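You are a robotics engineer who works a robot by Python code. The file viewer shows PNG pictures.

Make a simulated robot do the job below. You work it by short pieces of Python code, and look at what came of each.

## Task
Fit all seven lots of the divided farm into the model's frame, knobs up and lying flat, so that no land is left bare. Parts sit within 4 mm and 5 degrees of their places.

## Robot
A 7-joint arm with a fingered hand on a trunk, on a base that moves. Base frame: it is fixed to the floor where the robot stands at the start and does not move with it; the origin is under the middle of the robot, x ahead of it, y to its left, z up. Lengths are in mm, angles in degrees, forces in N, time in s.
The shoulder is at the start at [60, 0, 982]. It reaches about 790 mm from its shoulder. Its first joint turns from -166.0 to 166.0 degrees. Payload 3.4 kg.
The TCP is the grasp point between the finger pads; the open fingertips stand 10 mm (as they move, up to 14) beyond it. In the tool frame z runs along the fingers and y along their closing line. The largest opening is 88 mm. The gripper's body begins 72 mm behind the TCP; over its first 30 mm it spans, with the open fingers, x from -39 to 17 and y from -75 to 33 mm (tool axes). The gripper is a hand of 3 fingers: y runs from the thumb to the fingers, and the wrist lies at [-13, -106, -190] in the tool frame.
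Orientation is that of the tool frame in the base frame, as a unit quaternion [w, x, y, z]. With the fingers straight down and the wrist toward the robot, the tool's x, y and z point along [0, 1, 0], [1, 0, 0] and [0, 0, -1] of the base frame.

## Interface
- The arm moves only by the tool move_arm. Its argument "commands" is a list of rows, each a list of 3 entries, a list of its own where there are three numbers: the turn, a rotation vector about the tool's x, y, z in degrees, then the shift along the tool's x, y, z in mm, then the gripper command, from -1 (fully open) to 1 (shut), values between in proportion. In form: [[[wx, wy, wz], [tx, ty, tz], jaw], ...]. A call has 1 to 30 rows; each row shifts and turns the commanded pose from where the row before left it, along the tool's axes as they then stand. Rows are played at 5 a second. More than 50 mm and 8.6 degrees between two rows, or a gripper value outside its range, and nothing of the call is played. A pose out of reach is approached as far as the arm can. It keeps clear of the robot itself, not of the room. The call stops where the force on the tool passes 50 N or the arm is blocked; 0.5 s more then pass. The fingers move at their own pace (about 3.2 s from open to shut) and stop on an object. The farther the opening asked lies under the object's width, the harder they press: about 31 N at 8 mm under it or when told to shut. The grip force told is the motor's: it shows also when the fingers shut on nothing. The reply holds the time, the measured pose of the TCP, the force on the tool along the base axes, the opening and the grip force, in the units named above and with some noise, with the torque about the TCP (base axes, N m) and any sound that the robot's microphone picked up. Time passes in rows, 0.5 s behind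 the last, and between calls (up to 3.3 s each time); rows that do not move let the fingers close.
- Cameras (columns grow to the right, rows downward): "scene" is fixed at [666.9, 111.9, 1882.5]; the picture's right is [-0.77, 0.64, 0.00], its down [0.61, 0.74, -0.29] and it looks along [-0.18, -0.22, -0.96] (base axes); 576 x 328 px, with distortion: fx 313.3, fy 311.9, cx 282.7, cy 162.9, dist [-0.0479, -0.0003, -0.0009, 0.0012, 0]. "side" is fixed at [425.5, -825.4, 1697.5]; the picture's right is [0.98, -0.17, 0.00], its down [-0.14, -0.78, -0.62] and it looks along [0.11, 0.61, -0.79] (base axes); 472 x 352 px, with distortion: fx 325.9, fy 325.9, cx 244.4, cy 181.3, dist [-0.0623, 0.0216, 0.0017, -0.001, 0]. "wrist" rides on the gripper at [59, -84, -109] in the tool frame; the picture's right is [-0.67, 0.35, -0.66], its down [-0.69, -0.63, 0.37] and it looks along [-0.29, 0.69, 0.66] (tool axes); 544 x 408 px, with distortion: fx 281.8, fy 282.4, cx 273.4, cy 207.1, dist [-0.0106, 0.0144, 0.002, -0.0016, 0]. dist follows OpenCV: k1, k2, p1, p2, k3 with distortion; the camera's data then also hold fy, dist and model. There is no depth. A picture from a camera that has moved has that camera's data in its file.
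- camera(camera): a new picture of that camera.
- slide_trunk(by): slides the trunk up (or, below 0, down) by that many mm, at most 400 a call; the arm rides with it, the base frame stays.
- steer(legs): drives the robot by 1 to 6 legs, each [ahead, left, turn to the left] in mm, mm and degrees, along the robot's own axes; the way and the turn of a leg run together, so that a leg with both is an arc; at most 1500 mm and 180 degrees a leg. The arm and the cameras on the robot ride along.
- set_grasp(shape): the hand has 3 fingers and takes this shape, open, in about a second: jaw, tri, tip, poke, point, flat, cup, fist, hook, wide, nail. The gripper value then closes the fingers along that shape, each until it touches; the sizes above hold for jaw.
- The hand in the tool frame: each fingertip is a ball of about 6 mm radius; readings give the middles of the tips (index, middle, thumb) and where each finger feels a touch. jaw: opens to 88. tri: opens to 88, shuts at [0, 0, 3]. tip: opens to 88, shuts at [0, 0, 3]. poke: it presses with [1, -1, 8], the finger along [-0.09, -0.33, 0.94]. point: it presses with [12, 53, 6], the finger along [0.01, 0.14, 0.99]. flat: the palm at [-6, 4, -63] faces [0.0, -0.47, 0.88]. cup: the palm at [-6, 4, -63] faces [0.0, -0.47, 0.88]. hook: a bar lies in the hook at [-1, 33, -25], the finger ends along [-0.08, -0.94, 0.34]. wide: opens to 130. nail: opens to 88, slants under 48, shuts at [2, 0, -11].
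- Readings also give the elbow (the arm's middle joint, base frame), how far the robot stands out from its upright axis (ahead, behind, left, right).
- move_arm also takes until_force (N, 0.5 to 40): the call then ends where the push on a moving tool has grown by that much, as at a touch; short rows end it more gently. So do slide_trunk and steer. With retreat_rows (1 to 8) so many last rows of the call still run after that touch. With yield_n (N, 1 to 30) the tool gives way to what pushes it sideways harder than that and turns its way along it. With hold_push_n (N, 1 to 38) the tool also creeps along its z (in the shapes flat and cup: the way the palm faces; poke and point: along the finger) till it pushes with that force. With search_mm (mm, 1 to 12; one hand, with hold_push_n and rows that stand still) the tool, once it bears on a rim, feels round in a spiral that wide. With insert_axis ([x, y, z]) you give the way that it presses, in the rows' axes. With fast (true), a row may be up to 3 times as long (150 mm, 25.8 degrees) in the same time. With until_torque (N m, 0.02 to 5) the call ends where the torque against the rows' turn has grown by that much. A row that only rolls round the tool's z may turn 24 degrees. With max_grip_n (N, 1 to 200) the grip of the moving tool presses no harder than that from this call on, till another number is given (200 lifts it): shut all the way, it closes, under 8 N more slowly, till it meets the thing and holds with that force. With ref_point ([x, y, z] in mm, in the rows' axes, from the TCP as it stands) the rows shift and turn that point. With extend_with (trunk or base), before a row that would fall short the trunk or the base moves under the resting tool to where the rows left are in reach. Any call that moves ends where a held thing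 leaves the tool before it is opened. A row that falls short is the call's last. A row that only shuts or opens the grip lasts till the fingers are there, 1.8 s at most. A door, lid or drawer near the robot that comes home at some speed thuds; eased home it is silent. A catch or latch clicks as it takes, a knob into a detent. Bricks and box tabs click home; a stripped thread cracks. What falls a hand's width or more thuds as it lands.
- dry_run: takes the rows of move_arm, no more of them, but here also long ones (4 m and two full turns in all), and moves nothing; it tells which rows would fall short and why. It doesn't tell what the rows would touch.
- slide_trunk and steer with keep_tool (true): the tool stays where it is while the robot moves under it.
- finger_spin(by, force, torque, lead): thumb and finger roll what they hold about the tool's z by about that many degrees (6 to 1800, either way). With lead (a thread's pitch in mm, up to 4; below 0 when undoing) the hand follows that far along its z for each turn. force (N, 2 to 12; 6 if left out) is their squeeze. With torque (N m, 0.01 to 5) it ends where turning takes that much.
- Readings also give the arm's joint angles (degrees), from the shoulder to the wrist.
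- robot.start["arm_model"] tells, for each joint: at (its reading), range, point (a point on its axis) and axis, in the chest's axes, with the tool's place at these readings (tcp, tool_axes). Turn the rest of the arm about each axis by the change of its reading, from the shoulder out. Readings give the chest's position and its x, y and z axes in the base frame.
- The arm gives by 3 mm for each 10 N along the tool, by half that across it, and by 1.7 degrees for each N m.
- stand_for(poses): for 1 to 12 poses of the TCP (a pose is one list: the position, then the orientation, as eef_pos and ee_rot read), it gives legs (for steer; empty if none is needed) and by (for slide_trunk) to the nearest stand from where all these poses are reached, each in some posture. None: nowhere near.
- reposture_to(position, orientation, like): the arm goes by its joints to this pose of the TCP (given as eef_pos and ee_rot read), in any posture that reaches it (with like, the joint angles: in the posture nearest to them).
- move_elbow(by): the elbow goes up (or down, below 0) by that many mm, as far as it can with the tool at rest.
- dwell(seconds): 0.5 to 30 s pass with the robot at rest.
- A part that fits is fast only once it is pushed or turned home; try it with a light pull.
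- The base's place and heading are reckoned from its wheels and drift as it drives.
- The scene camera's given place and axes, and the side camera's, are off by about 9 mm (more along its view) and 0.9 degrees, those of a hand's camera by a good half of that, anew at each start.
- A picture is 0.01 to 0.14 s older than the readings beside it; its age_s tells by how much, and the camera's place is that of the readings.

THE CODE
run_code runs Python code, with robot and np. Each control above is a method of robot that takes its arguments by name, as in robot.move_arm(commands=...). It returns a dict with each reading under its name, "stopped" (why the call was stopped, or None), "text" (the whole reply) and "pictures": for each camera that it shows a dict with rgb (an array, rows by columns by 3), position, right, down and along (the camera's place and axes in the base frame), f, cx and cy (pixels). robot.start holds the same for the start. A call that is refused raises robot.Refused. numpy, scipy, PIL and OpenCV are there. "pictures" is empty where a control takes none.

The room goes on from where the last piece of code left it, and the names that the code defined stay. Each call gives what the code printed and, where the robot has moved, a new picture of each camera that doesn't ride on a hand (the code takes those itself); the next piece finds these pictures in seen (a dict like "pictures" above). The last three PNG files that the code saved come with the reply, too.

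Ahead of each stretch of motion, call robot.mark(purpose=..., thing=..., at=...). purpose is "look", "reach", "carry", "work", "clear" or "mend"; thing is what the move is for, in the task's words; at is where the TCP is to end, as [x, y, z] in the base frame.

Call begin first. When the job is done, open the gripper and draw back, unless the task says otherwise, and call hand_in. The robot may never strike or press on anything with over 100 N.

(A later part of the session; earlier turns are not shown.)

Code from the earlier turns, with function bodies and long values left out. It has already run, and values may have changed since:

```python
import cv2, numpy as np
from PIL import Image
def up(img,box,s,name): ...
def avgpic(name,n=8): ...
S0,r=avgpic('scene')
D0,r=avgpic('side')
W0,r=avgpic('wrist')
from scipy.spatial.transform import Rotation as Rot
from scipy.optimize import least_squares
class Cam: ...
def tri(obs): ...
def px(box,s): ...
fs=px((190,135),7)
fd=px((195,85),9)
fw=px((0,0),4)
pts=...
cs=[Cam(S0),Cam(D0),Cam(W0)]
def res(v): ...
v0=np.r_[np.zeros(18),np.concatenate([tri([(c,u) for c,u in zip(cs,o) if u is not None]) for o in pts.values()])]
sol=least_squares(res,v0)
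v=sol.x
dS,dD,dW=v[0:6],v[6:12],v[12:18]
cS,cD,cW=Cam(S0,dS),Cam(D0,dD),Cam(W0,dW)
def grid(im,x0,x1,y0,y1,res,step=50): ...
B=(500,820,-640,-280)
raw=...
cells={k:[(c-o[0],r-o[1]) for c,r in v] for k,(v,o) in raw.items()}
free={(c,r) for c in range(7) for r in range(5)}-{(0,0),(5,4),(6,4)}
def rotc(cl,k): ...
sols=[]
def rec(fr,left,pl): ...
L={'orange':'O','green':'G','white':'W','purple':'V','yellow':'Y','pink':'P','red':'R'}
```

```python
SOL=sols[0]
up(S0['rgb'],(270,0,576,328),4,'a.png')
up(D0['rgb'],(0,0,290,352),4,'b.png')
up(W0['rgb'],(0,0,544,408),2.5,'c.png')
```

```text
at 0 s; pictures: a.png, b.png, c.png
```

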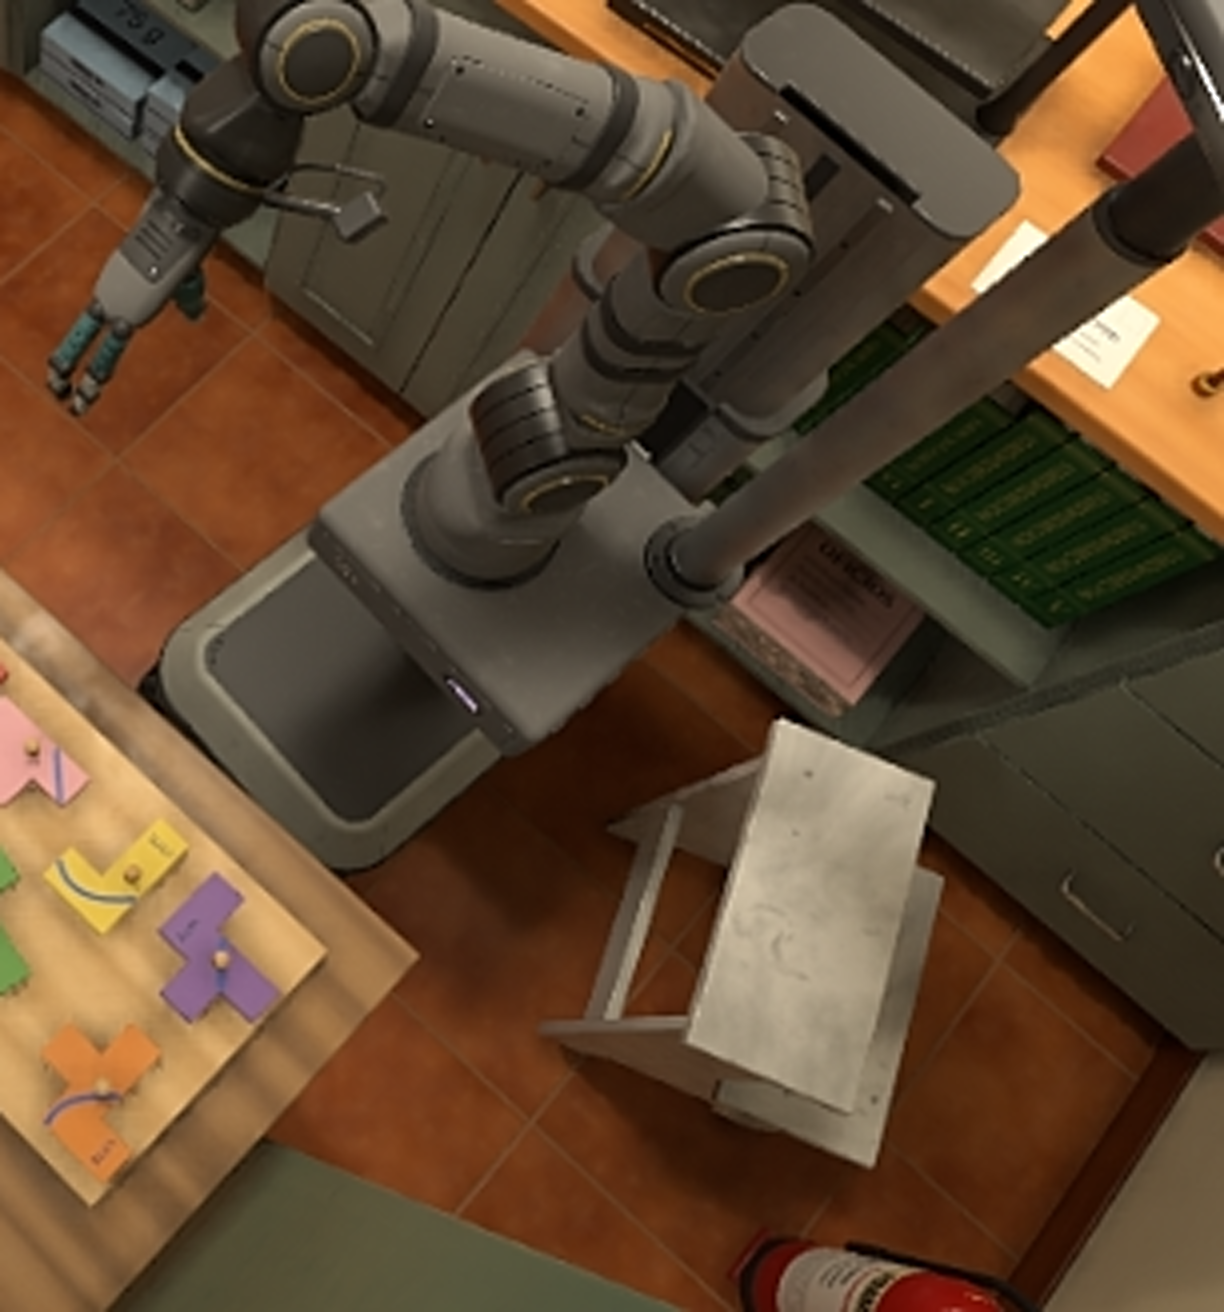

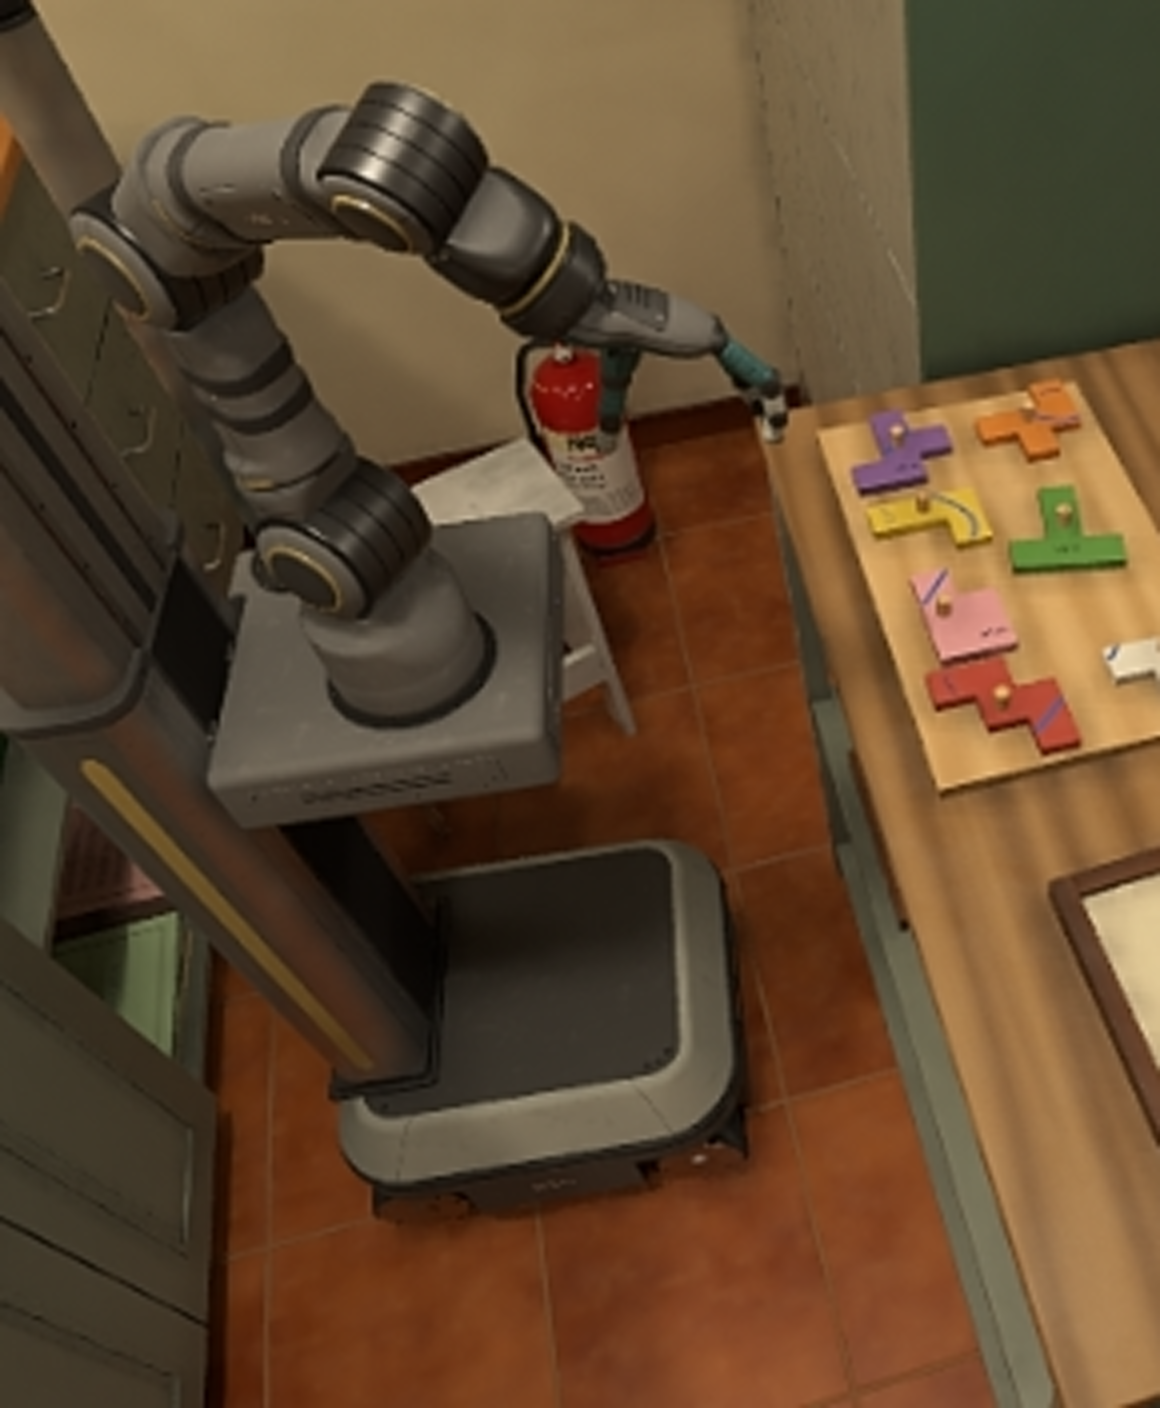

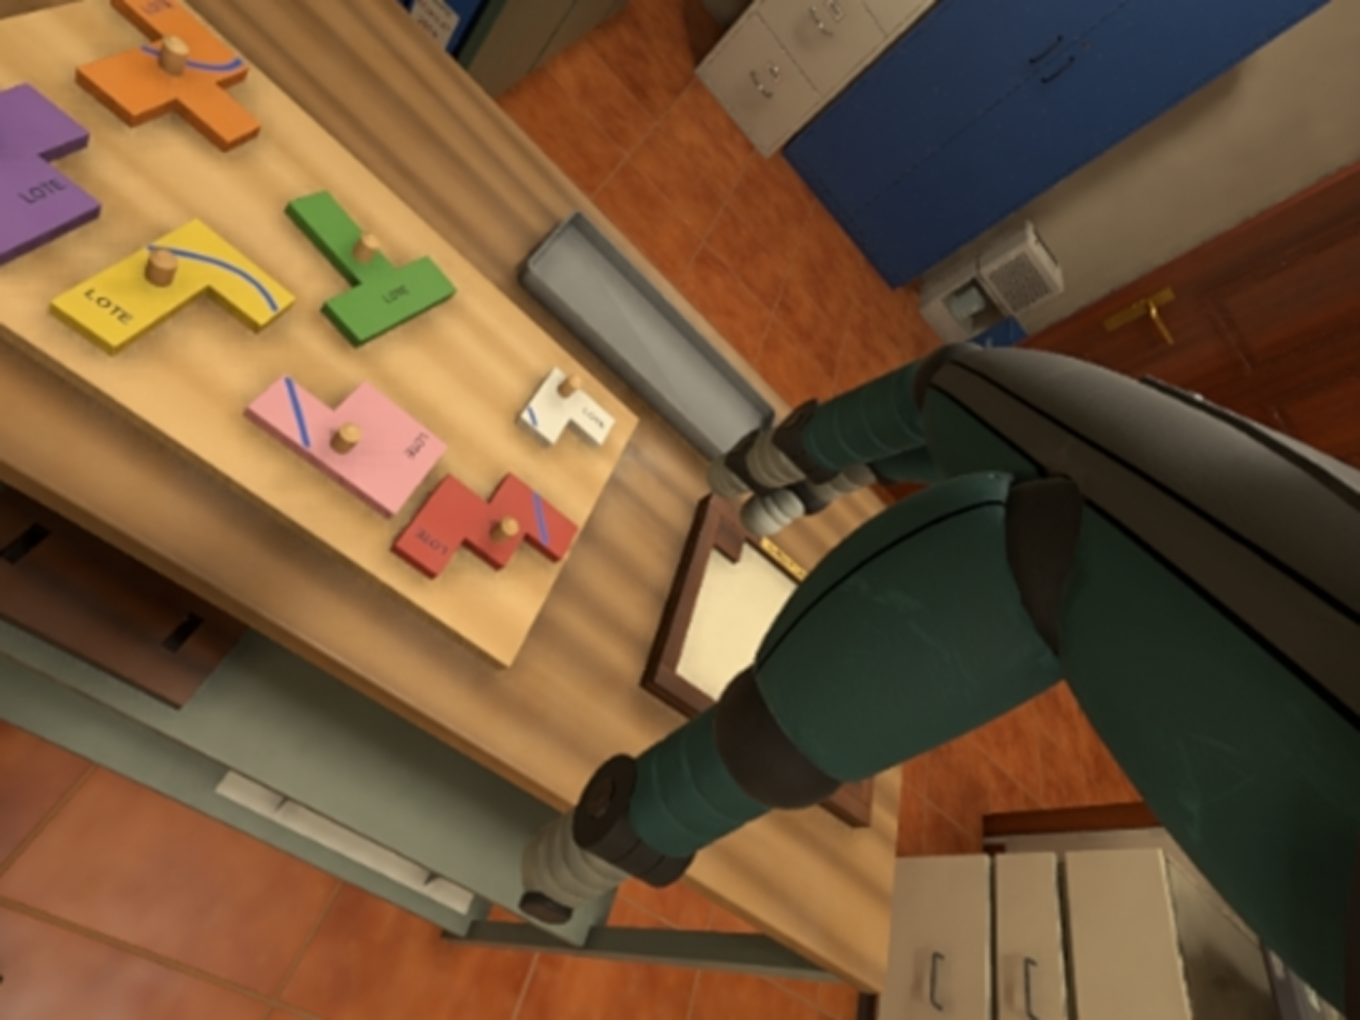

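```python
fa=px((270,0),4);fb=px((0,0),4);fc=px((0,0),2.5)
print('table corner',cS.plane([fa(418,958),(184,62),(71,154)],860).round(), cD.plane([fb(755,415),fb(1063,1400)],860).round(), cW.plane([fc(0,455),fc(880,985)],860).round())
for z in (150,200,250,300):
    print(z,'base',cD.plane([fb(730,890),fb(748,1080),fb(340,1120)],z).round().tolist(),cS.plane([fa(175,720),fa(310,855)],z).round().tolist())
for z in (0,100,200,300,400,500,600):
    print(z,'shelf',cD.plane([fb(812,705),fb(990,1400),fb(1035,1400),fb(903,930)],z).round().tolist(),cW.plane([fc(0,720),fc(465,935),fc(0,620),fc(583,945),fc(180,708),fc(442,935)],z).round().tolist())
print('platform',cD.plane([fb(550,515),fb(550,740),fb(210,785)],829).round().tolist())
AM=robot.start['arm_model']
q0=np.array(AM['at']);PT=np.array(AM['point']);AX=np.array(AM['axis']);AX/=np.linalg.norm(AX,axis=1,keepdims=True)
RG=np.array(AM['range']);T0=np.array(AM['tcp']);R0=np.array(AM['tool_axes']).T
def rod(a,t):
    K=np.array([[0,-a[2],a[1]],[a[2],0,-a[0]],[-a[1],a[0],0]]);return np.eye(3)+np.sin(t)*K+(1-np.cos(t))*K@K
def fk(q,full=False):
    R=np.eye(3);t=np.zeros(3);ps=[];ax=[]
    for i in range(7):
        ps.append(R@PT[i]+t);ax.append(R@AX[i])
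        Ri=rod(AX[i],np.radians(q[i]-q0[i]));t=t+R@(PT[i]-Ri@PT[i]);R=R@Ri
    if full:return R@T0+t,R@R0,np.array(ps),np.array(ax)
    return R@T0+t,R@R0
for q4 in (2,10,20,30,40,60,80):
    q=q0.copy();q[3]=q4;_,_,ps,_=fk(q,True);print(q4,np.linalg.norm(ps[5]-ps[1]))
```

```text
table corner [[ 397.  251.  860.]
 [ 503. -688.  860.]
 [1026. -628.  860.]] [[ 394.  249.  860.]
 [ 500. -685.  860.]] [[ 418.   21.  860.]
 [ 501. -679.  860.]]
150 base [[254.0, 143.0, 150.0], [257.0, -137.0, 150.0], [-247.0, -100.0, 150.0]] [[250.0, -113.0, 150.0], [231.0, 152.0, 150.0]]
200 base [[259.0, 112.0, 200.0], [262.0, -159.0, 200.0], [-225.0, -123.0, 200.0]] [[262.0, -107.0, 200.0], [243.0, 150.0, 200.0]]
250 base [[265.0, 80.0, 250.0], [268.0, -181.0, 250.0], [-203.0, -147.0, 250.0]] [[274.0, -100.0, 250.0], [256.0, 149.0, 250.0]]
300 base [[271.0, 49.0, 300.0], [273.0, -203.0, 300.0], [-182.0, -170.0, 300.0]] [[286.0, -94.0, 300.0], [268.0, 148.0, 300.0]]
0 shelf [[397.0, 571.0, -0.0], [491.0, -525.0, 0.0], [544.0, -535.0, 0.0], [484.0, 122.0, 0.0]] [[443.0, 27.0, 0.0], [531.0, -703.0, 0.0], [533.0, 126.0, 0.0], [624.0, -926.0, 0.0], [566.0, -117.0, 0.0], [513.0, -666.0, 0.0]]
100 shelf [[399.0, 489.0, 100.0], [487.0, -543.0, 100.0], [537.0, -552.0, 100.0], [480.0, 66.0, 100.0]] [[430.0, 16.0, 100.0], [512.0, -658.0, 100.0], [513.0, 107.0, 100.0], [597.0, -864.0, 100.0], [544.0, -117.0, 100.0], [495.0, -624.0, 100.0]]
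200 shelf [[400.0, 406.0, 200.0], [483.0, -560.0, 200.0], [530.0, -569.0, 200.0], [477.0, 10.0, 200.0]] [[417.0, 4.0, 200.0], [492.0, -613.0, 200.0], [493.0, 88.0, 200.0], [570.0, -802.0, 200.0], [521.0, -117.0, 200.0], [477.0, -581.0, 200.0]]
300 shelf [[402.0, 324.0, 300.0], [479.0, -578.0, 300.0], [523.0, -586.0, 300.0], [473.0, -46.0, 300.0]] [[404.0, -7.0, 300.0], [472.0, -568.0, 300.0], [474.0, 68.0, 300.0], [543.0, -739.0, 300.0], [499.0, -118.0, 300.0], [458.0, -539.0, 300.0]]
400 shelf [[404.0, 242.0, 400.0], [476.0, -596.0, 400.0], [516.0, -603.0, 400.0], [470.0, -101.0, 400.0]] [[391.0, -19.0, 400.0], [453.0, -523.0, 400.0], [454.0, 49.0, 400.0], [517.0, -677.0, 400.0], [477.0, -118.0, 400.0], [440.0, -497.0, 400.0]]
500 shelf [[405.0, 160.0, 500.0], [472.0, -613.0, 500.0], [509.0, -620.0, 500.0], [467.0, -157.0, 500.0]] [[379.0, -30.0, 500.0], [433.0, -477.0, 500.0], [434.0, 30.0, 500.0], [490.0, -615.0, 500.0], [454.0, -118.0, 500.0], [422.0, -455.0, 500.0]]
600 shelf [[407.0, 77.0, 600.0], [468.0, -631.0, 600.0], [502.0, -637.0, 600.0], [463.0, -213.0, 600.0]] [[366.0, -42.0, 600.0], [413.0, -432.0, 600.0], [414.0, 11.0, 600.0], [463.0, -552.0, 600.0], [432.0, -119.0, 600.0], [404.0, -413.0, 600.0]]
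platform [[184.0, 175.0, 829.0], [189.0, -107.0, 829.0], [-93.0, -102.0, 829.0]]
2 572.1545983920341
10 574.8530640777124
20 574.3171249229563
30 569.4433009010429
40 560.2695441760993
60 529.3414812907
80 482.49989545743756
at 0 s; pictures: none, as the robot has not moved
```

```python
CELL=34.0
def Rz(a):return Rot.from_euler('z',a,degrees=True).as_matrix()
RD=np.array([[0,1,0],[1,0,0],[0,0,-1.]])
def Rtool(yaw):return Rz(yaw)@RD
# piece pose: knob x,y,yaw ; local: x=-row, y=-col
PP={'red':[561.2,-182.9,5.5],'pink':[532.9,-73.9,5.5],'white':[707.3,-149.9,5.5],'green':[657.2,13.9,-5],'yellow':[535.6,55.9,5.5],'orange':[657.3,164.1,6],'purple':[525.5,150.3,5.5]}
FR=[684,-466,8.2] # centre of cell (3,2)
def target(n,FR=None):
    FR=globals()['FR'] if FR is None else FR
    k,(c,r)=SOL[n]; p=Rz(FR[2])[:2,:2]@np.array([-(r-2)*CELL,-(c-3)*CELL])+FR[:2]
    return np.r_[p,FR[2]+90*k]
def wd(p,yaw,sh):
    w=np.array([p[0],p[1],890])+Rtool(yaw)@np.array([-13,-106,-190]);return np.linalg.norm(w-sh)
def shoulder(by,z=1060):
    bx=396+(250-by)*np.tan(np.radians(6.4))-300/np.cos(np.radians(6.4))
    return np.array([bx+60,by+6.7,z]),bx
for by in (-100,-150,-200,-230,-260,-300):
    sh,bx=shoulder(by);print('base',round(bx),by)
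    for n in PP:
        t=target(n);best=None
        for d in ((t[2]-PP[n][2])%360,(t[2]-PP[n][2])%360-360):
            for y in range(-150,151,2):
                a1=y-np.degrees(np.arctan2(PP[n][1]-sh[1],PP[n][0]-sh[0]));a2=y+d-np.degrees(np.arctan2(t[1]-sh[1],t[0]-sh[0]))
                if max(abs(a1),abs(a2))>115:continue
                m=max(wd(PP[n],y,sh),wd(t,y+d,sh))+.1*max(abs(a1),abs(a2))
                if best is None or m<best[0]:best=(m,y,y+d,wd(PP[n],y,sh),wd(t,y+d,sh),a1,a2)
        print('  ',n,np.round(best[1:]))
print({n:target(n).round() for n in PP})
```

```text
base 133 -100
   red [-46. -43. 286. 487. -32.  -4.]
   pink [ 46. -41. 284. 416.  43.  -9.]
   white [ 78. -99. 531. 532.  84. -55.]
   green [-100.    3.  516.  625. -113.   42.]
   yellow [124. -53. 418. 586. 100. -10.]
   orange [ -84.    8.  570.  578. -113.   43.]
   purple [ -78.   15.  456.  537. -114.   45.]
base 139 -150
   red [-44. -41. 279. 451. -38.  -5.]
   pink [ 50. -37. 277. 386.  38. -10.]
   white [  74. -103.  505.  507.   75.  -62.]
   green [ -96.    7.  528.  592. -115.   43.]
   yellow [128. -49. 431. 549.  97.  -9.]
   orange [ -66.   26.  568.  571. -100.   58.]
   purple [ -72.   21.  482.  512. -114.   47.]
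base 145 -200
   red [-40. -37. 276. 419. -42.  -5.]
   pink [ 56. -31. 282. 360.  36.  -9.]
   white [  70. -107.  483.  485.   65.  -70.]
   green [ -90.   13.  540.  563. -115.   46.]
   yellow [130. -47. 446. 513.  93. -10.]
   orange [-48.  44. 567. 568. -86.  72.]
   purple [ -60.   33.  500.  500. -107.   54.]
base 148 -230
   red [-36. -33. 276. 401. -43.  -4.]
   pink [ 60. -27. 288. 346.  35.  -8.]
   white [  68. -109.  473.  473.   60.  -75.]
   green [ -86.   17.  549.  548. -114.   48.]
   yellow [132. -45. 459. 493.  92. -10.]
   orange [-38.  54. 569. 566. -79.  79.]
   purple [-48.  45. 503. 503. -98.  64.]
base 151 -260
   red [-34. -31. 282. 384. -45.  -5.]
   pink [ 62. -25. 295. 334.  33. -10.]
   white [  66. -111.  465.  463.   54.  -79.]
   green [ -74.   29.  545.  547. -105.   57.]
   yellow [132. -45. 471. 474.  88. -13.]
   orange [-26.  66. 569. 568. -69.  89.]
   purple [-36.  57. 506. 508. -88.  73.]
base 156 -300
   red [-30. -27. 291. 363. -48.  -5.]
   pink [ 68. -19. 313. 321.  33.  -9.]
   white [  62. -115.  456.  454.   46.  -87.]
   green [-60.  43. 545. 545. -95.  68.]
   yellow [116. -61. 459. 461.  68. -32.]
   orange [-10.  82. 572. 571. -56. 101.]
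   purple [-22.  71. 515. 513. -77.  82.]
{'red': array([ 650., -471.,    8.]), 'pink': array([ 636., -370.,  278.]), 'white': array([ 622., -509.,  188.]), 'green': array([ 727., -528.,   98.]), 'yellow': array([ 699., -567.,  188.]), 'orange': array([ 718., -461.,   98.]), 'purple': array([ 708., -394.,   98.])}
at 0 s; pictures: none, as the robot has not moved
```

```python
from scipy.ndimage import map_coordinates, gaussian_filter1d
def outline(cl):
    # unit polygon ccw in local (x=-row,y=-col)
    S={(-r,-c) for c,r in cl};E={}
    for x,y in S:
        if (x,y-1) not in S:E[(x-.5,y-.5)]=(x+.5,y-.5)
        if (x+1,y) not in S:E[(x+.5,y-.5)]=(x+.5,y+.5)
        if (x,y+1) not in S:E[(x+.5,y+.5)]=(x-.5,y+.5)
        if (x-1,y) not in S:E[(x-.5,y+.5)]=(x-.5,y-.5)
    p=min(E);P=[p]
    while E[P[-1]]!=p:P.append(E[P[-1]])
    P=np.array(P);a=P-np.roll(P,1,0);b=np.roll(P,-1,0)-P
    k=np.abs(a-b).sum(1)>0;P,a,b=P[k],a[k],b[k]
    N=np.c_[a[:,1],-a[:,0]]+np.c_[b[:,1],-b[:,0]]
    return P,N
OL={n:outline(c) for n,c in cells.items()}
OL['frame']=outline([(c-3,r-2) for c,r in free])
def samples(n,per=8,marg=.1):
    P,N=OL[n];U=[];G=[];Nn=[];I=[]
    for i in range(len(P)):
        a,b=P[i],P[(i+1)%len(P)];l=np.linalg.norm(b-a);d=(b-a)/l
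        for t in np.linspace(marg,l-marg,int(per*l)):
            U.append(a+d*t);Nn.append([d[1],-d[0]]);I.append(i)
    return np.array(U),np.array(Nn),np.array(I)
def place2(pose,L,z):
    R=Rz(pose[2])[:2,:2];return np.c_[L@R.T+np.array(pose[:2]),np.full(len(L),z)]
def findedge(img,uv,nrm,w=2.0):
    s=np.arange(-w-1.5,w+1.51,.1)
    pp=uv[:,None,:]+s[None,:,None]*nrm[:,None,:]
    pr=np.stack([map_coordinates(img[...,c],[pp[...,1],pp[...,0]],order=3,mode='nearest') for c in range(3)],-1)
    g=gaussian_filter1d(pr,4,axis=1,order=1)*10
    m=np.linalg.norm(g,axis=2);mm=m.copy();mm[:,np.abs(s)>w]=0
    pk=(m>=np.roll(m,1,1))&(m>=np.roll(m,-1,1));mm=mm*pk*np.exp(-.5*(s/w)**2)
    j=mm.argmax(1);ii=np.arange(len(j))
    return s[j],np.where(mm[ii,j]>0,m[ii,j],0)
def imgn(c,X,Nw):
    Tw=np.c_[-Nw[:,1],Nw[:,0],np.zeros(len(X))];uv=c.proj(X);t=c.proj(X+Tw)-uv;t/=np.linalg.norm(t,axis=1,keepdims=True)
    n=np.c_[t[:,1],-t[:,0]];o=c.proj(X+np.c_[Nw[:,:2],np.zeros(len(X))])-uv;n*=np.sign((n*o).sum(1))[:,None]
    return uv,n
for cname,c in (('wrist',cW),('scene',cS)):
  for n in PP:
    U,Nn,I=samples(n);v=np.r_[PP[n],34,.5]
    for it in range(4):
        X=place2(v,U*v[3]-Nn*v[4],881);uv,nr=imgn(c,X,Nn@Rz(v[2])[:2,:2].T)
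        s,m=findedge(c.p['rgbf'],uv,nr,1.2);e=uv+s[:,None]*nr;ok=(m>8)&(uv>3).all(1)
        f=lambda v:((c.proj(place2(v,U*v[3]-Nn*v[4],881))-e)*nr).sum(1)[ok]
        so=least_squares(f,v,loss='soft_l1',f_scale=.2);v=so.x
    print(cname,n,v.round(2),ok.sum(),np.std(so.fun).round(2))
U,Nn,I=samples('frame')
v=np.r_[FR,34,1,875,8]
for it in range(4):
    obs=[]
    for c in (cS,cD):
        Nw=Nn@Rz(v[2])[:2,:2].T;X=place2(v,U*v[3]+Nn*v[4],v[5]);vis=((c.t[:2]-X[:,:2])*Nw).sum(1)<0
        X[vis,2]-=v[6];uv,nr=imgn(c,X,Nw);s,m=findedge(c.p['rgbf'],uv,nr,2);obs.append((c,vis,uv+s[:,None]*nr,nr,m>8))
    def f(v):
        r=[]
        for c,vis,e,nr,ok in obs:
            X=place2(v,U*v[3]+Nn*v[4],v[5]);X[vis,2]-=v[6];r+=list(((c.proj(X)-e)*nr).sum(1)[ok])
        return np.r_[r,(v[6]-9)*.1]
    so=least_squares(f,v,loss='soft_l1',f_scale=.2);v=so.x
print('frame',v.round(2),np.std(so.fun))
```

```text
wrist red [ 560.86 -183.33    6.03   33.99    0.65] 96 0.33
wrist pink [ 5.324e+02 -7.425e+01  6.160e+00  3.354e+01  1.600e-01] 80 0.16
wrist white [ 7.0713e+02 -1.5022e+02  6.2700e+00  3.3870e+01  3.9000e-01] 64 0.23
wrist green [ 6.5717e+02  1.4340e+01 -5.3700e+00  3.3980e+01  5.2000e-01] 93 0.16
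wrist yellow [535.58  55.49   6.3   34.     0.58] 80 0.13
wrist orange [6.5721e+02 1.6474e+02 6.3600e+00 3.4160e+01 4.9000e-01] 79 0.19
wrist purple [5.256e+02 1.500e+02 6.310e+00 3.402e+01 4.200e-01] 40 0.1
scene red [ 561.88 -184.09    6.07   34.5     0.68] 96 0.37
scene pink [532.35 -74.17   6.21  33.74   0.74] 80 0.11
scene white [ 7.0742e+02 -1.5072e+02  6.0200e+00  3.3850e+01  5.5000e-01] 64 0.14
scene green [657.04  14.73  -5.13  34.8    1.02] 96 0.34
scene yellow [535.39  56.04   5.9   33.79   0.71] 78 0.12
scene orange [656.15 164.6    6.9   34.13   1.12] 96 0.34
scene purple [ 5.2616e+02  1.5014e+02  6.4100e+00  3.3500e+01 -3.7000e-01] 96 0.27
frame [ 6.8598e+02 -4.6591e+02  8.6800e+00  3.3850e+01 -1.0000e-02  8.7440e+02
  4.8200e+00] 0.13689733372495888
at 0 s; pictures: none, as the robot has not moved
```

```python
np.set_printoptions(suppress=True,linewidth=160)
PP={'red':[560.9,-183.3,6.1],'pink':[532.4,-74.2,6.2],'white':[707.1,-150.2,6.2],'green':[657.2,14.3,-5.3],'yellow':[535.6,55.5,6.3],'orange':[657.2,164.7,6.4],'purple':[525.6,150.0,6.3]}
FR=[686,-465.9,8.7]
def q2R(q):return Rot.from_quat([q[1],q[2],q[3],q[0]]).as_matrix()
def yawof(R):return np.degrees(np.arctan2(R[1,1],R[0,1]))
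def rows_from(p,R,poses,jaws):
    rows=[]
    for (p2,R2),j in zip(poses,jaws):
        rows.append([np.degrees(Rot.from_matrix(R.T@R2).as_rotvec()).tolist(),(R.T@(np.array(p2)-p)).tolist(),float(j)]);p,R=np.array(p2,float),R2
    return rows
def dry(stand,wps,dz=0):
    Rb=Rz(stand[2]);poses=[]
    for x,y,z,yaw in wps: poses.append((Rb.T@(np.array([x,y,z-dz])-[stand[0],stand[1],0]),Rtool(yaw-stand[2])))
    r=robot.dry_run(commands=rows_from(np.array(robot.start['eef_pos']),q2R(robot.start['ee_rot']),poses,[-1]*len(poses)))
    return r['text']
def pp(n,y,d):
    t=target(n);p=PP[n]
    return [(p[0],p[1],950,y),(p[0],p[1],892,y),(p[0],p[1],950,y),((p[0]+t[0])/2,(p[1]+t[1])/2,960,y+d/2),(t[0],t[1],945,y+d),(t[0],t[1],885,y+d),(t[0],t[1],945,y+d)]
st1=(139,-150,6.4);st2=(156,-300,6.4)
for st,n,y,d in ((st1,'purple',-55,92),(st1,'pink',45,-88),(st2,'green',-55,104),(st2,'yellow',110,-178),(st2,'red',-10,3),(st2,'white',80,-178)):
    print(n,dry(st,pp(n,y,d)))
print(dry(st1,pp('orange',-35,92)[:3]));print(dry(st2,pp('orange',-35,92)[4:]))
```

```text
purple every row is in reach
fingertips at the last pose, as now bent (base frame): [[580.0, -276.0, 943.0], [588.0, -288.0, 942.0], [497.0, -331.0, 944.0]]
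pink every row is in reach
fingertips at the last pose, as now bent (base frame): [[507.0, -308.0, 943.0], [497.0, -318.0, 942.0], [439.0, -236.0, 944.0]]
green would fall short: row 5, 7 (row 5: the arm is stretched; short by 5.0 mm and 1.0 degrees; the last pose is in reach with the trunk moved by 50.0 mm; with extend_with the robot looks for a place from which the rows are in reach)
fingertips at the last pose, as now bent (base frame): [[578.0, -254.0, 943.0], [589.0, -263.0, 942.0], [509.0, -325.0, 944.0]]
yellow every row is in reach
fingertips at the last pose, as now bent (base frame): [[531.0, -372.0, 943.0], [518.0, -377.0, 942.0], [500.0, -278.0, 944.0]]
red every row is in reach
fingertips at the last pose, as now bent (base frame): [[524.0, -232.0, 943.0], [522.0, -246.0, 942.0], [426.0, -214.0, 944.0]]
white every row is in reach
fingertips at the last pose, as now bent (base frame): [[435.0, -310.0, 943.0], [421.0, -307.0, 942.0], [455.0, -212.0, 944.0]]
every row is in reach
fingertips at the last pose, as now bent (base frame): [[591.0, 226.0, 948.0], [582.0, 215.0, 947.0], [513.0, 288.0, 949.0]]
every row is in reach
fingertips at the last pose, as now bent (base frame): [[570.0, -182.0, 943.0], [582.0, -190.0, 942.0], [511.0, -261.0, 944.0]]
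at 0 s; pictures: scene, side
```

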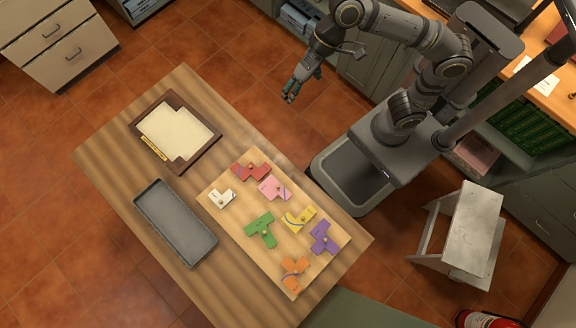

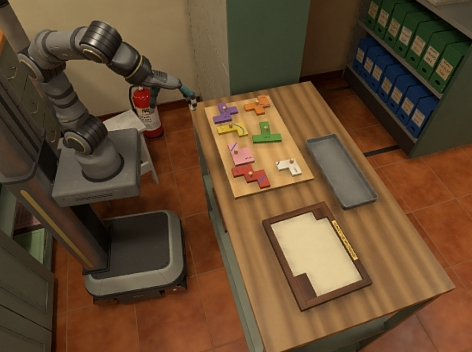

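```python
st1=(140,-140,6.4);st2=(158,-290,6.4)
for dz in (100,):
  for st,n,y,d in ((st1,'purple',-55,92),(st1,'pink',45,-88),(st2,'green',-56,104),(st2,'green',-62,104),(st2,'green',-68,104),(st2,'yellow',110,-178),(st2,'red',-10,3),(st2,'white',70,-178)):
    print(dz,n,y,dry(st,pp(n,y,d),dz).split('\n')[0])
  print(dry(st1,pp('orange',-35,92)[:3],dz).split('\n')[0]);print(dry(st2,pp('orange',-35,92)[4:],dz).split('\n')[0])
```

```text
100 purple -55 every row is in reach
100 pink 45 every row is in reach
100 green -56 every row is in reach
100 green -62 every row is in reach
100 green -68 every row is in reach
100 yellow 110 every row is in reach
100 red -10 every row is in reach
100 white 70 every row is in reach
every row is in reach
every row is in reach
at 0 s; pictures: scene, side
```

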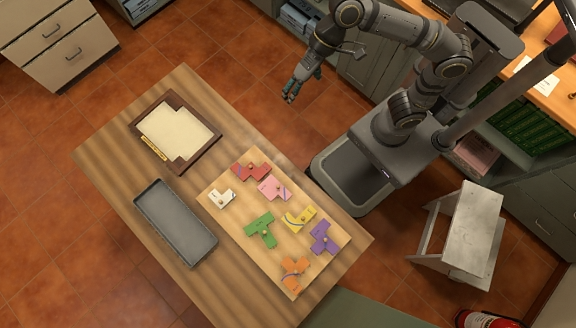

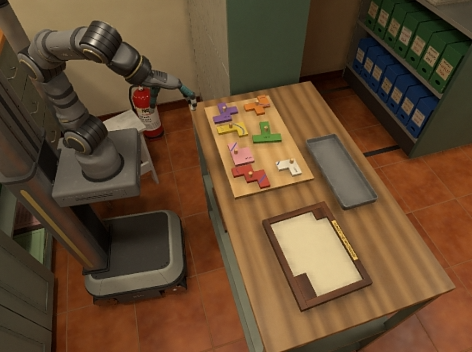

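```python
robot.mark(purpose='reach',thing='purple lot',at=[526,150,893])
r=robot.steer(legs=[[132,-145,6.4]]);print(r['text'])
if not r['stopped']:
    r=robot.slide_trunk(by=100,keep_tool=True);print(r['text'])
last=r
W1,_=avgpic('wrist',4);up(W1['rgb'],(0,0,544,408),2.5,'c.png')
S1,_=avgpic('scene',6);D1,_=avgpic('side',6)
for p in (S1,D1,W1):print({k:v for k,v in p.items() if k in('position','along','right')})
```

```text
time: 1.8
eef_pos: [518.2, -276.6, 1183.2]
ee_rot: [0.001, 0.665, 0.747, 0.001]
contact_force: [-0.8, -1.0, 0.1]
moment: [0.01, 0.02, 0.0]
width: 88.0
gripper_force: 0.0
shape: jaw
fingertips: [[5.0, 48.9, 2.3], [-9.3, 49.6, 2.2], [0.2, -50.3, 1.3]]
joint angles: [30.2, -10.1, -11.8, 81.9, 22.2, 79.8, -40.7]
elbow: [188.5, -133.2, 1242.9]
trunk travel left (down, up): [-455.0, 135.0]
robot x, y, heading: [137.7, -137.1, 6.5]
stands out: [424.0, 263.0, 260.0, 255.0]
chest position: [139.4, -138.6, 980.6]
chest axes: [[0.9934, 0.115, 0.0006], [-0.115, 0.9934, -0.0002], [-0.0006, 0.0001, 1.0]]
time: 3.9
eef_pos: [519.2, -276.8, 1182.0]
ee_rot: [0.001, 0.665, 0.747, 0.001]
contact_force: [0.4, 0.1, -0.1]
moment: [0.02, 0.02, 0.03]
width: 88.0
gripper_force: 0.0
shape: jaw
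fingertips: [[5.0, 48.9, 2.3], [-9.3, 49.6, 2.2], [0.2, -50.3, 1.3]]
joint angles: [29.6, -15.8, -12.0, 105.9, 23.2, 62.6, -47.8]
elbow: [162.3, -123.3, 1340.5]
trunk travel left (down, up): [-555.0, 35.0]
robot x, y, heading: [137.6, -137.0, 6.5]
stands out: [425.0, 263.0, 260.0, 255.0]
chest position: [139.6, -138.4, 1080.8]
chest axes: [[0.9934, 0.1149, 0.0007], [-0.1149, 0.9934, -0.0003], [-0.0007, 0.0002, 1.0]]
{'position': array([ 666.9,  111.9, 1882.5]), 'right': array([-0.7698,  0.6383,  0.    ]), 'along': array([-0.1821, -0.2197, -0.9584])}
{'position': array([ 425.5, -825.4, 1697.5]), 'right': array([ 0.9847, -0.1745,  0.    ]), 'along': array([ 0.1074,  0.6061, -0.7881])}
{'position': array([ 428.6, -228. , 1291.7]), 'right': array([ 0.422 , -0.6253,  0.6565]), 'along': array([ 0.7235, -0.2041, -0.6594])}
at 4 s; pictures: scene, side, c.png
```

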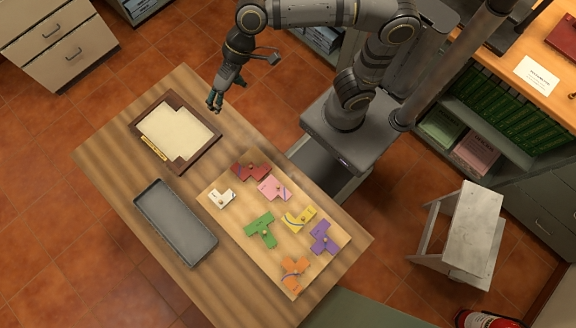

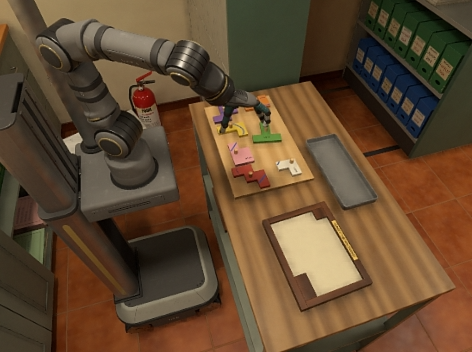

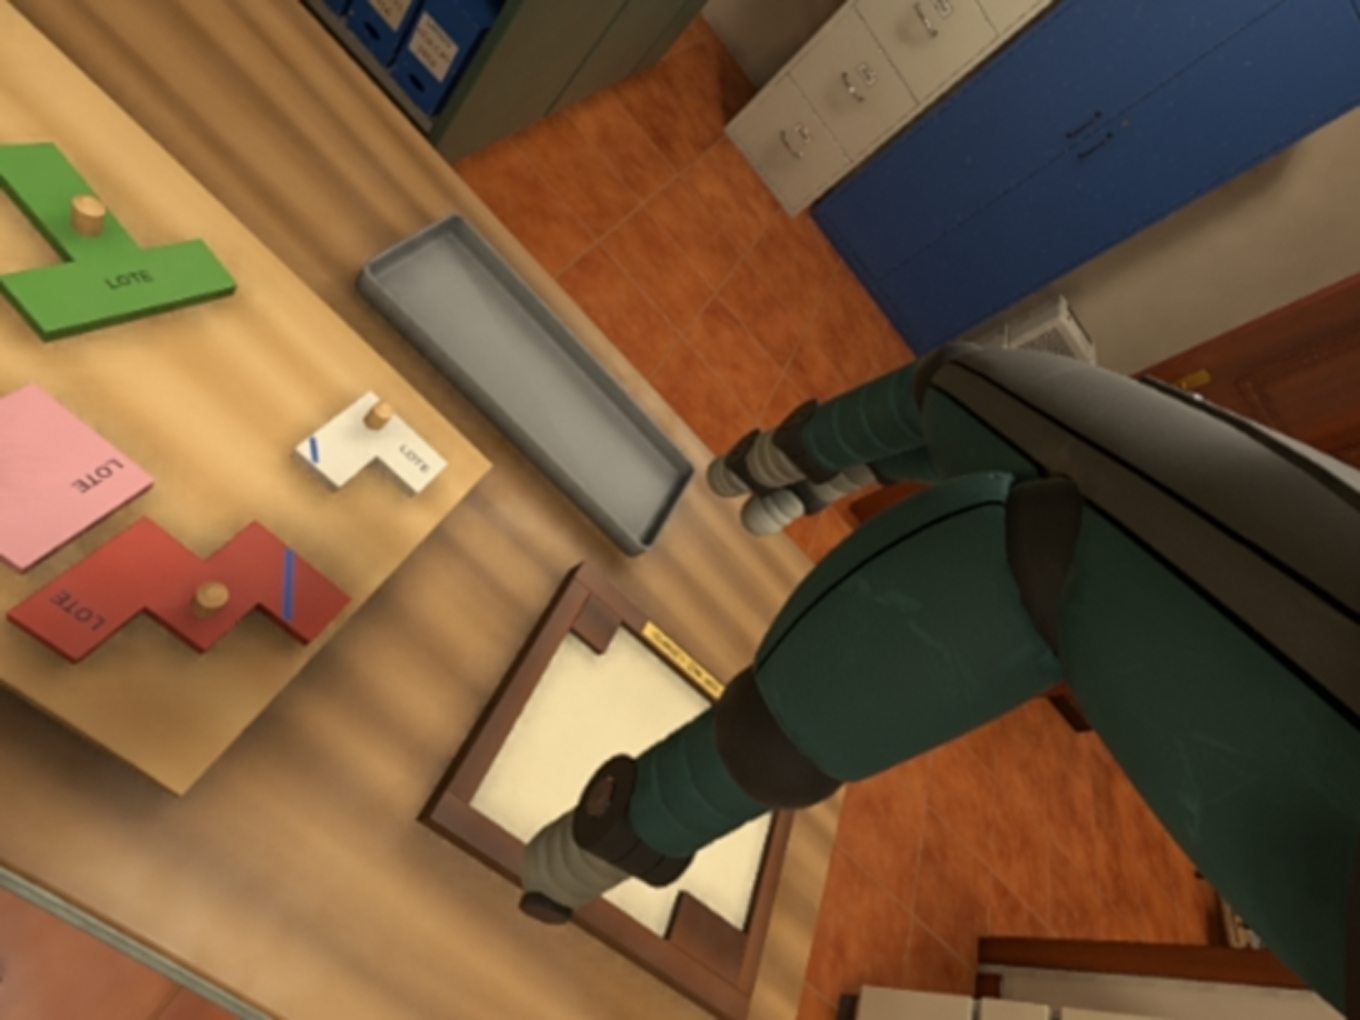

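```python
from scipy.spatial.transform import Slerp
def J(w):return float(np.clip(1-2*w/88,-1,1))
cmdP=np.array(last['eef_pos'],float);cmdR=q2R(last['ee_rot']);cmdJ=-1
def brief(r):
    R=q2R(r['ee_rot']);print('t',r['time'],'pos',r['eef_pos'],'yaw %.2f'%yawof(R),'tilt',np.degrees(R[:2,2]).round(2),'F',r['contact_force'],'M',r['moment'],'w',r['width'],r['gripper_force'],'stop',r['stopped'],'q',r['joint angles'])
def send(poses,jaws,**kw):
    global cmdP,cmdR,cmdJ,last
    for i in range(0,len(poses),30):
        ps=poses[i:i+30];r=robot.move_arm(commands=rows_from(cmdP,cmdR,ps,jaws[i:i+30]),**kw);last=r;cmdJ=jaws[i:i+30][-1]
        if r['stopped']:
            cmdP=np.array(r['eef_pos'],float);cmdR=q2R(r['ee_rot']);break
        cmdP,cmdR=np.array(ps[-1][0],float),ps[-1][1]
    brief(r);return r
def path(wps,vm=42,wm=8,blend=25):
    # wps: (x,y,z,yaw) ; corners rounded ; eased
    y0=yawof(cmdR);y0+=360*np.round((wps[0][3]-y0)/360) if abs(wps[0][3]-y0)>270 else 0
    A=np.array([np.r_[cmdP,y0]]+[list(w) for w in wps],float);D=[A[0]]
    for i in range(1,len(A)-1):
        la=np.linalg.norm((A[i]-A[i-1])[:3]);lb=np.linalg.norm((A[i+1]-A[i])[:3])
        a=A[i]+(A[i-1]-A[i])*min(.5,max(blend,.2*la)/la);b=A[i]+(A[i+1]-A[i])*min(.5,max(blend,.2*lb)/lb)
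        for t in np.linspace(0,1,20):D.append((1-t)**2*a+2*t*(1-t)*A[i]+t*t*b)
    D.append(A[-1]);D=np.array(D);d=np.diff(D,axis=0)
    s=np.r_[0,np.cumsum(np.maximum(np.linalg.norm(d[:,:3],axis=1)/vm,np.abs(d[:,3])/wm)+1e-9)]
    n=1
    while True:
        w=np.minimum(1,np.minimum(np.arange(1,n+1),np.arange(n,0,-1))/3)
        if w.sum()>=s[-1]:break
        n+=1
    u=np.cumsum(w)/w.sum()*s[-1]
    Q=np.stack([np.interp(u,s,D[:,k]) for k in range(4)],1)
    return [(q[:3],Rtool(q[3])) for q in Q]
def go(wps,jaw=None,vm=42,wm=8,blend=25,**kw):
    ps=path(wps,vm,wm,blend);return send(ps,[cmdJ if jaw is None else jaw]*len(ps),**kw)
VIEWS=[]
def shot(tag,n=4,save='c.png'):
    ps=[robot.camera(camera='wrist')['pictures']['wrist'] for _ in range(n)]
    p=dict(ps[-1]);p['rgbf']=np.mean([x['rgb'] for x in ps],0).astype(np.float32);p['rgb']=(p['rgbf']+.5).astype(np.uint8)
    for k in('position','right','down','along'):p[k]=np.mean([x[k] for x in ps],0)
    p['tag']=tag;p['last']={k:v for k,v in last.items() if k!='pictures'};p['cmd']=(cmdP.copy(),cmdR.copy());p['all']=[x['position'] for x in ps];VIEWS.append(p)
    if save:up(p['rgb'],(0,0,544,408),2.5,save)
    return p
W1['tag']='w1';W1['last']=last;VIEWS.append(W1)
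r=go([(522,-10,1070,-30)],J(40));print(r['pictures'].keys());p=shot('mid',save='b.png');print(p['all'])
r=go([(525,150,985,-55),(525,150,945,-55)],J(40));p=shot('pre_purple');print(p['all']);print(r['text'])
```

```text
t 7.4 pos [522.6, -8.6, 1071.5] yaw -30.00 tilt [ 0.16 -0.04] F [0.1, 0.4, 0.1] M [-0.01, -0.02, -0.01] w 40.5 0.0 stop None q [39.4, -26.9, 56.8, 124.2, -10.0, 49.1, 60.4]
dict_keys([])
[array([ 479.6,   83. , 1180.3]), array([ 479.6,   83. , 1180.3]), array([ 479.6,   83. , 1180.3]), array([ 479.6,   83. , 1180.3])]
t 9.4 pos [525.8, 149.8, 946.0] yaw -54.98 tilt [-0.04 -0.25] F [-0.2, -0.4, 0.0] M [0.04, -0.01, -0.01] w 40.5 0.0 stop None q [87.6, -51.2, 116.7, 92.8, 8.5, 66.0, 95.5]
[array([ 527. ,  251.4, 1055.6]), array([ 527. ,  251.4, 1055.6]), array([ 527. ,  251.4, 1055.6]), array([ 527. ,  251.4, 1055.6])]
time: 9.4
eef_pos: [525.8, 149.8, 946.0]
ee_rot: [0.002, 0.954, 0.301, -0.001]
contact_force: [-0.2, -0.4, 0.0]
moment: [0.04, -0.01, -0.01]
width: 40.5
gripper_force: 0.0
shape: jaw
fingertips: [[5.2, 26.1, 3.8], [-9.3, 25.9, 2.8], [0.6, -28.0, 2.3]]
joint angles: [87.6, -51.2, 116.7, 92.8, 8.5, 66.0, 95.5]
elbow: [196.9, 85.4, 1231.2]
joints allow a turn about the tool's z of: [90.0, -80.0]
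trunk travel left (down, up): [-555.0, 35.0]
robot x, y, heading: [137.6, -137.0, 6.5]
stands out: [451.0, 263.0, 390.0, 255.0]
chest position: [138.6, -138.0, 1082.6]
chest axes: [[0.9934, 0.1148, 0.0005], [-0.1148, 0.9934, -0.0013], [-0.0006, 0.0012, 1.0]]
at 9 s; pictures: scene, side, b.png, c.png
```

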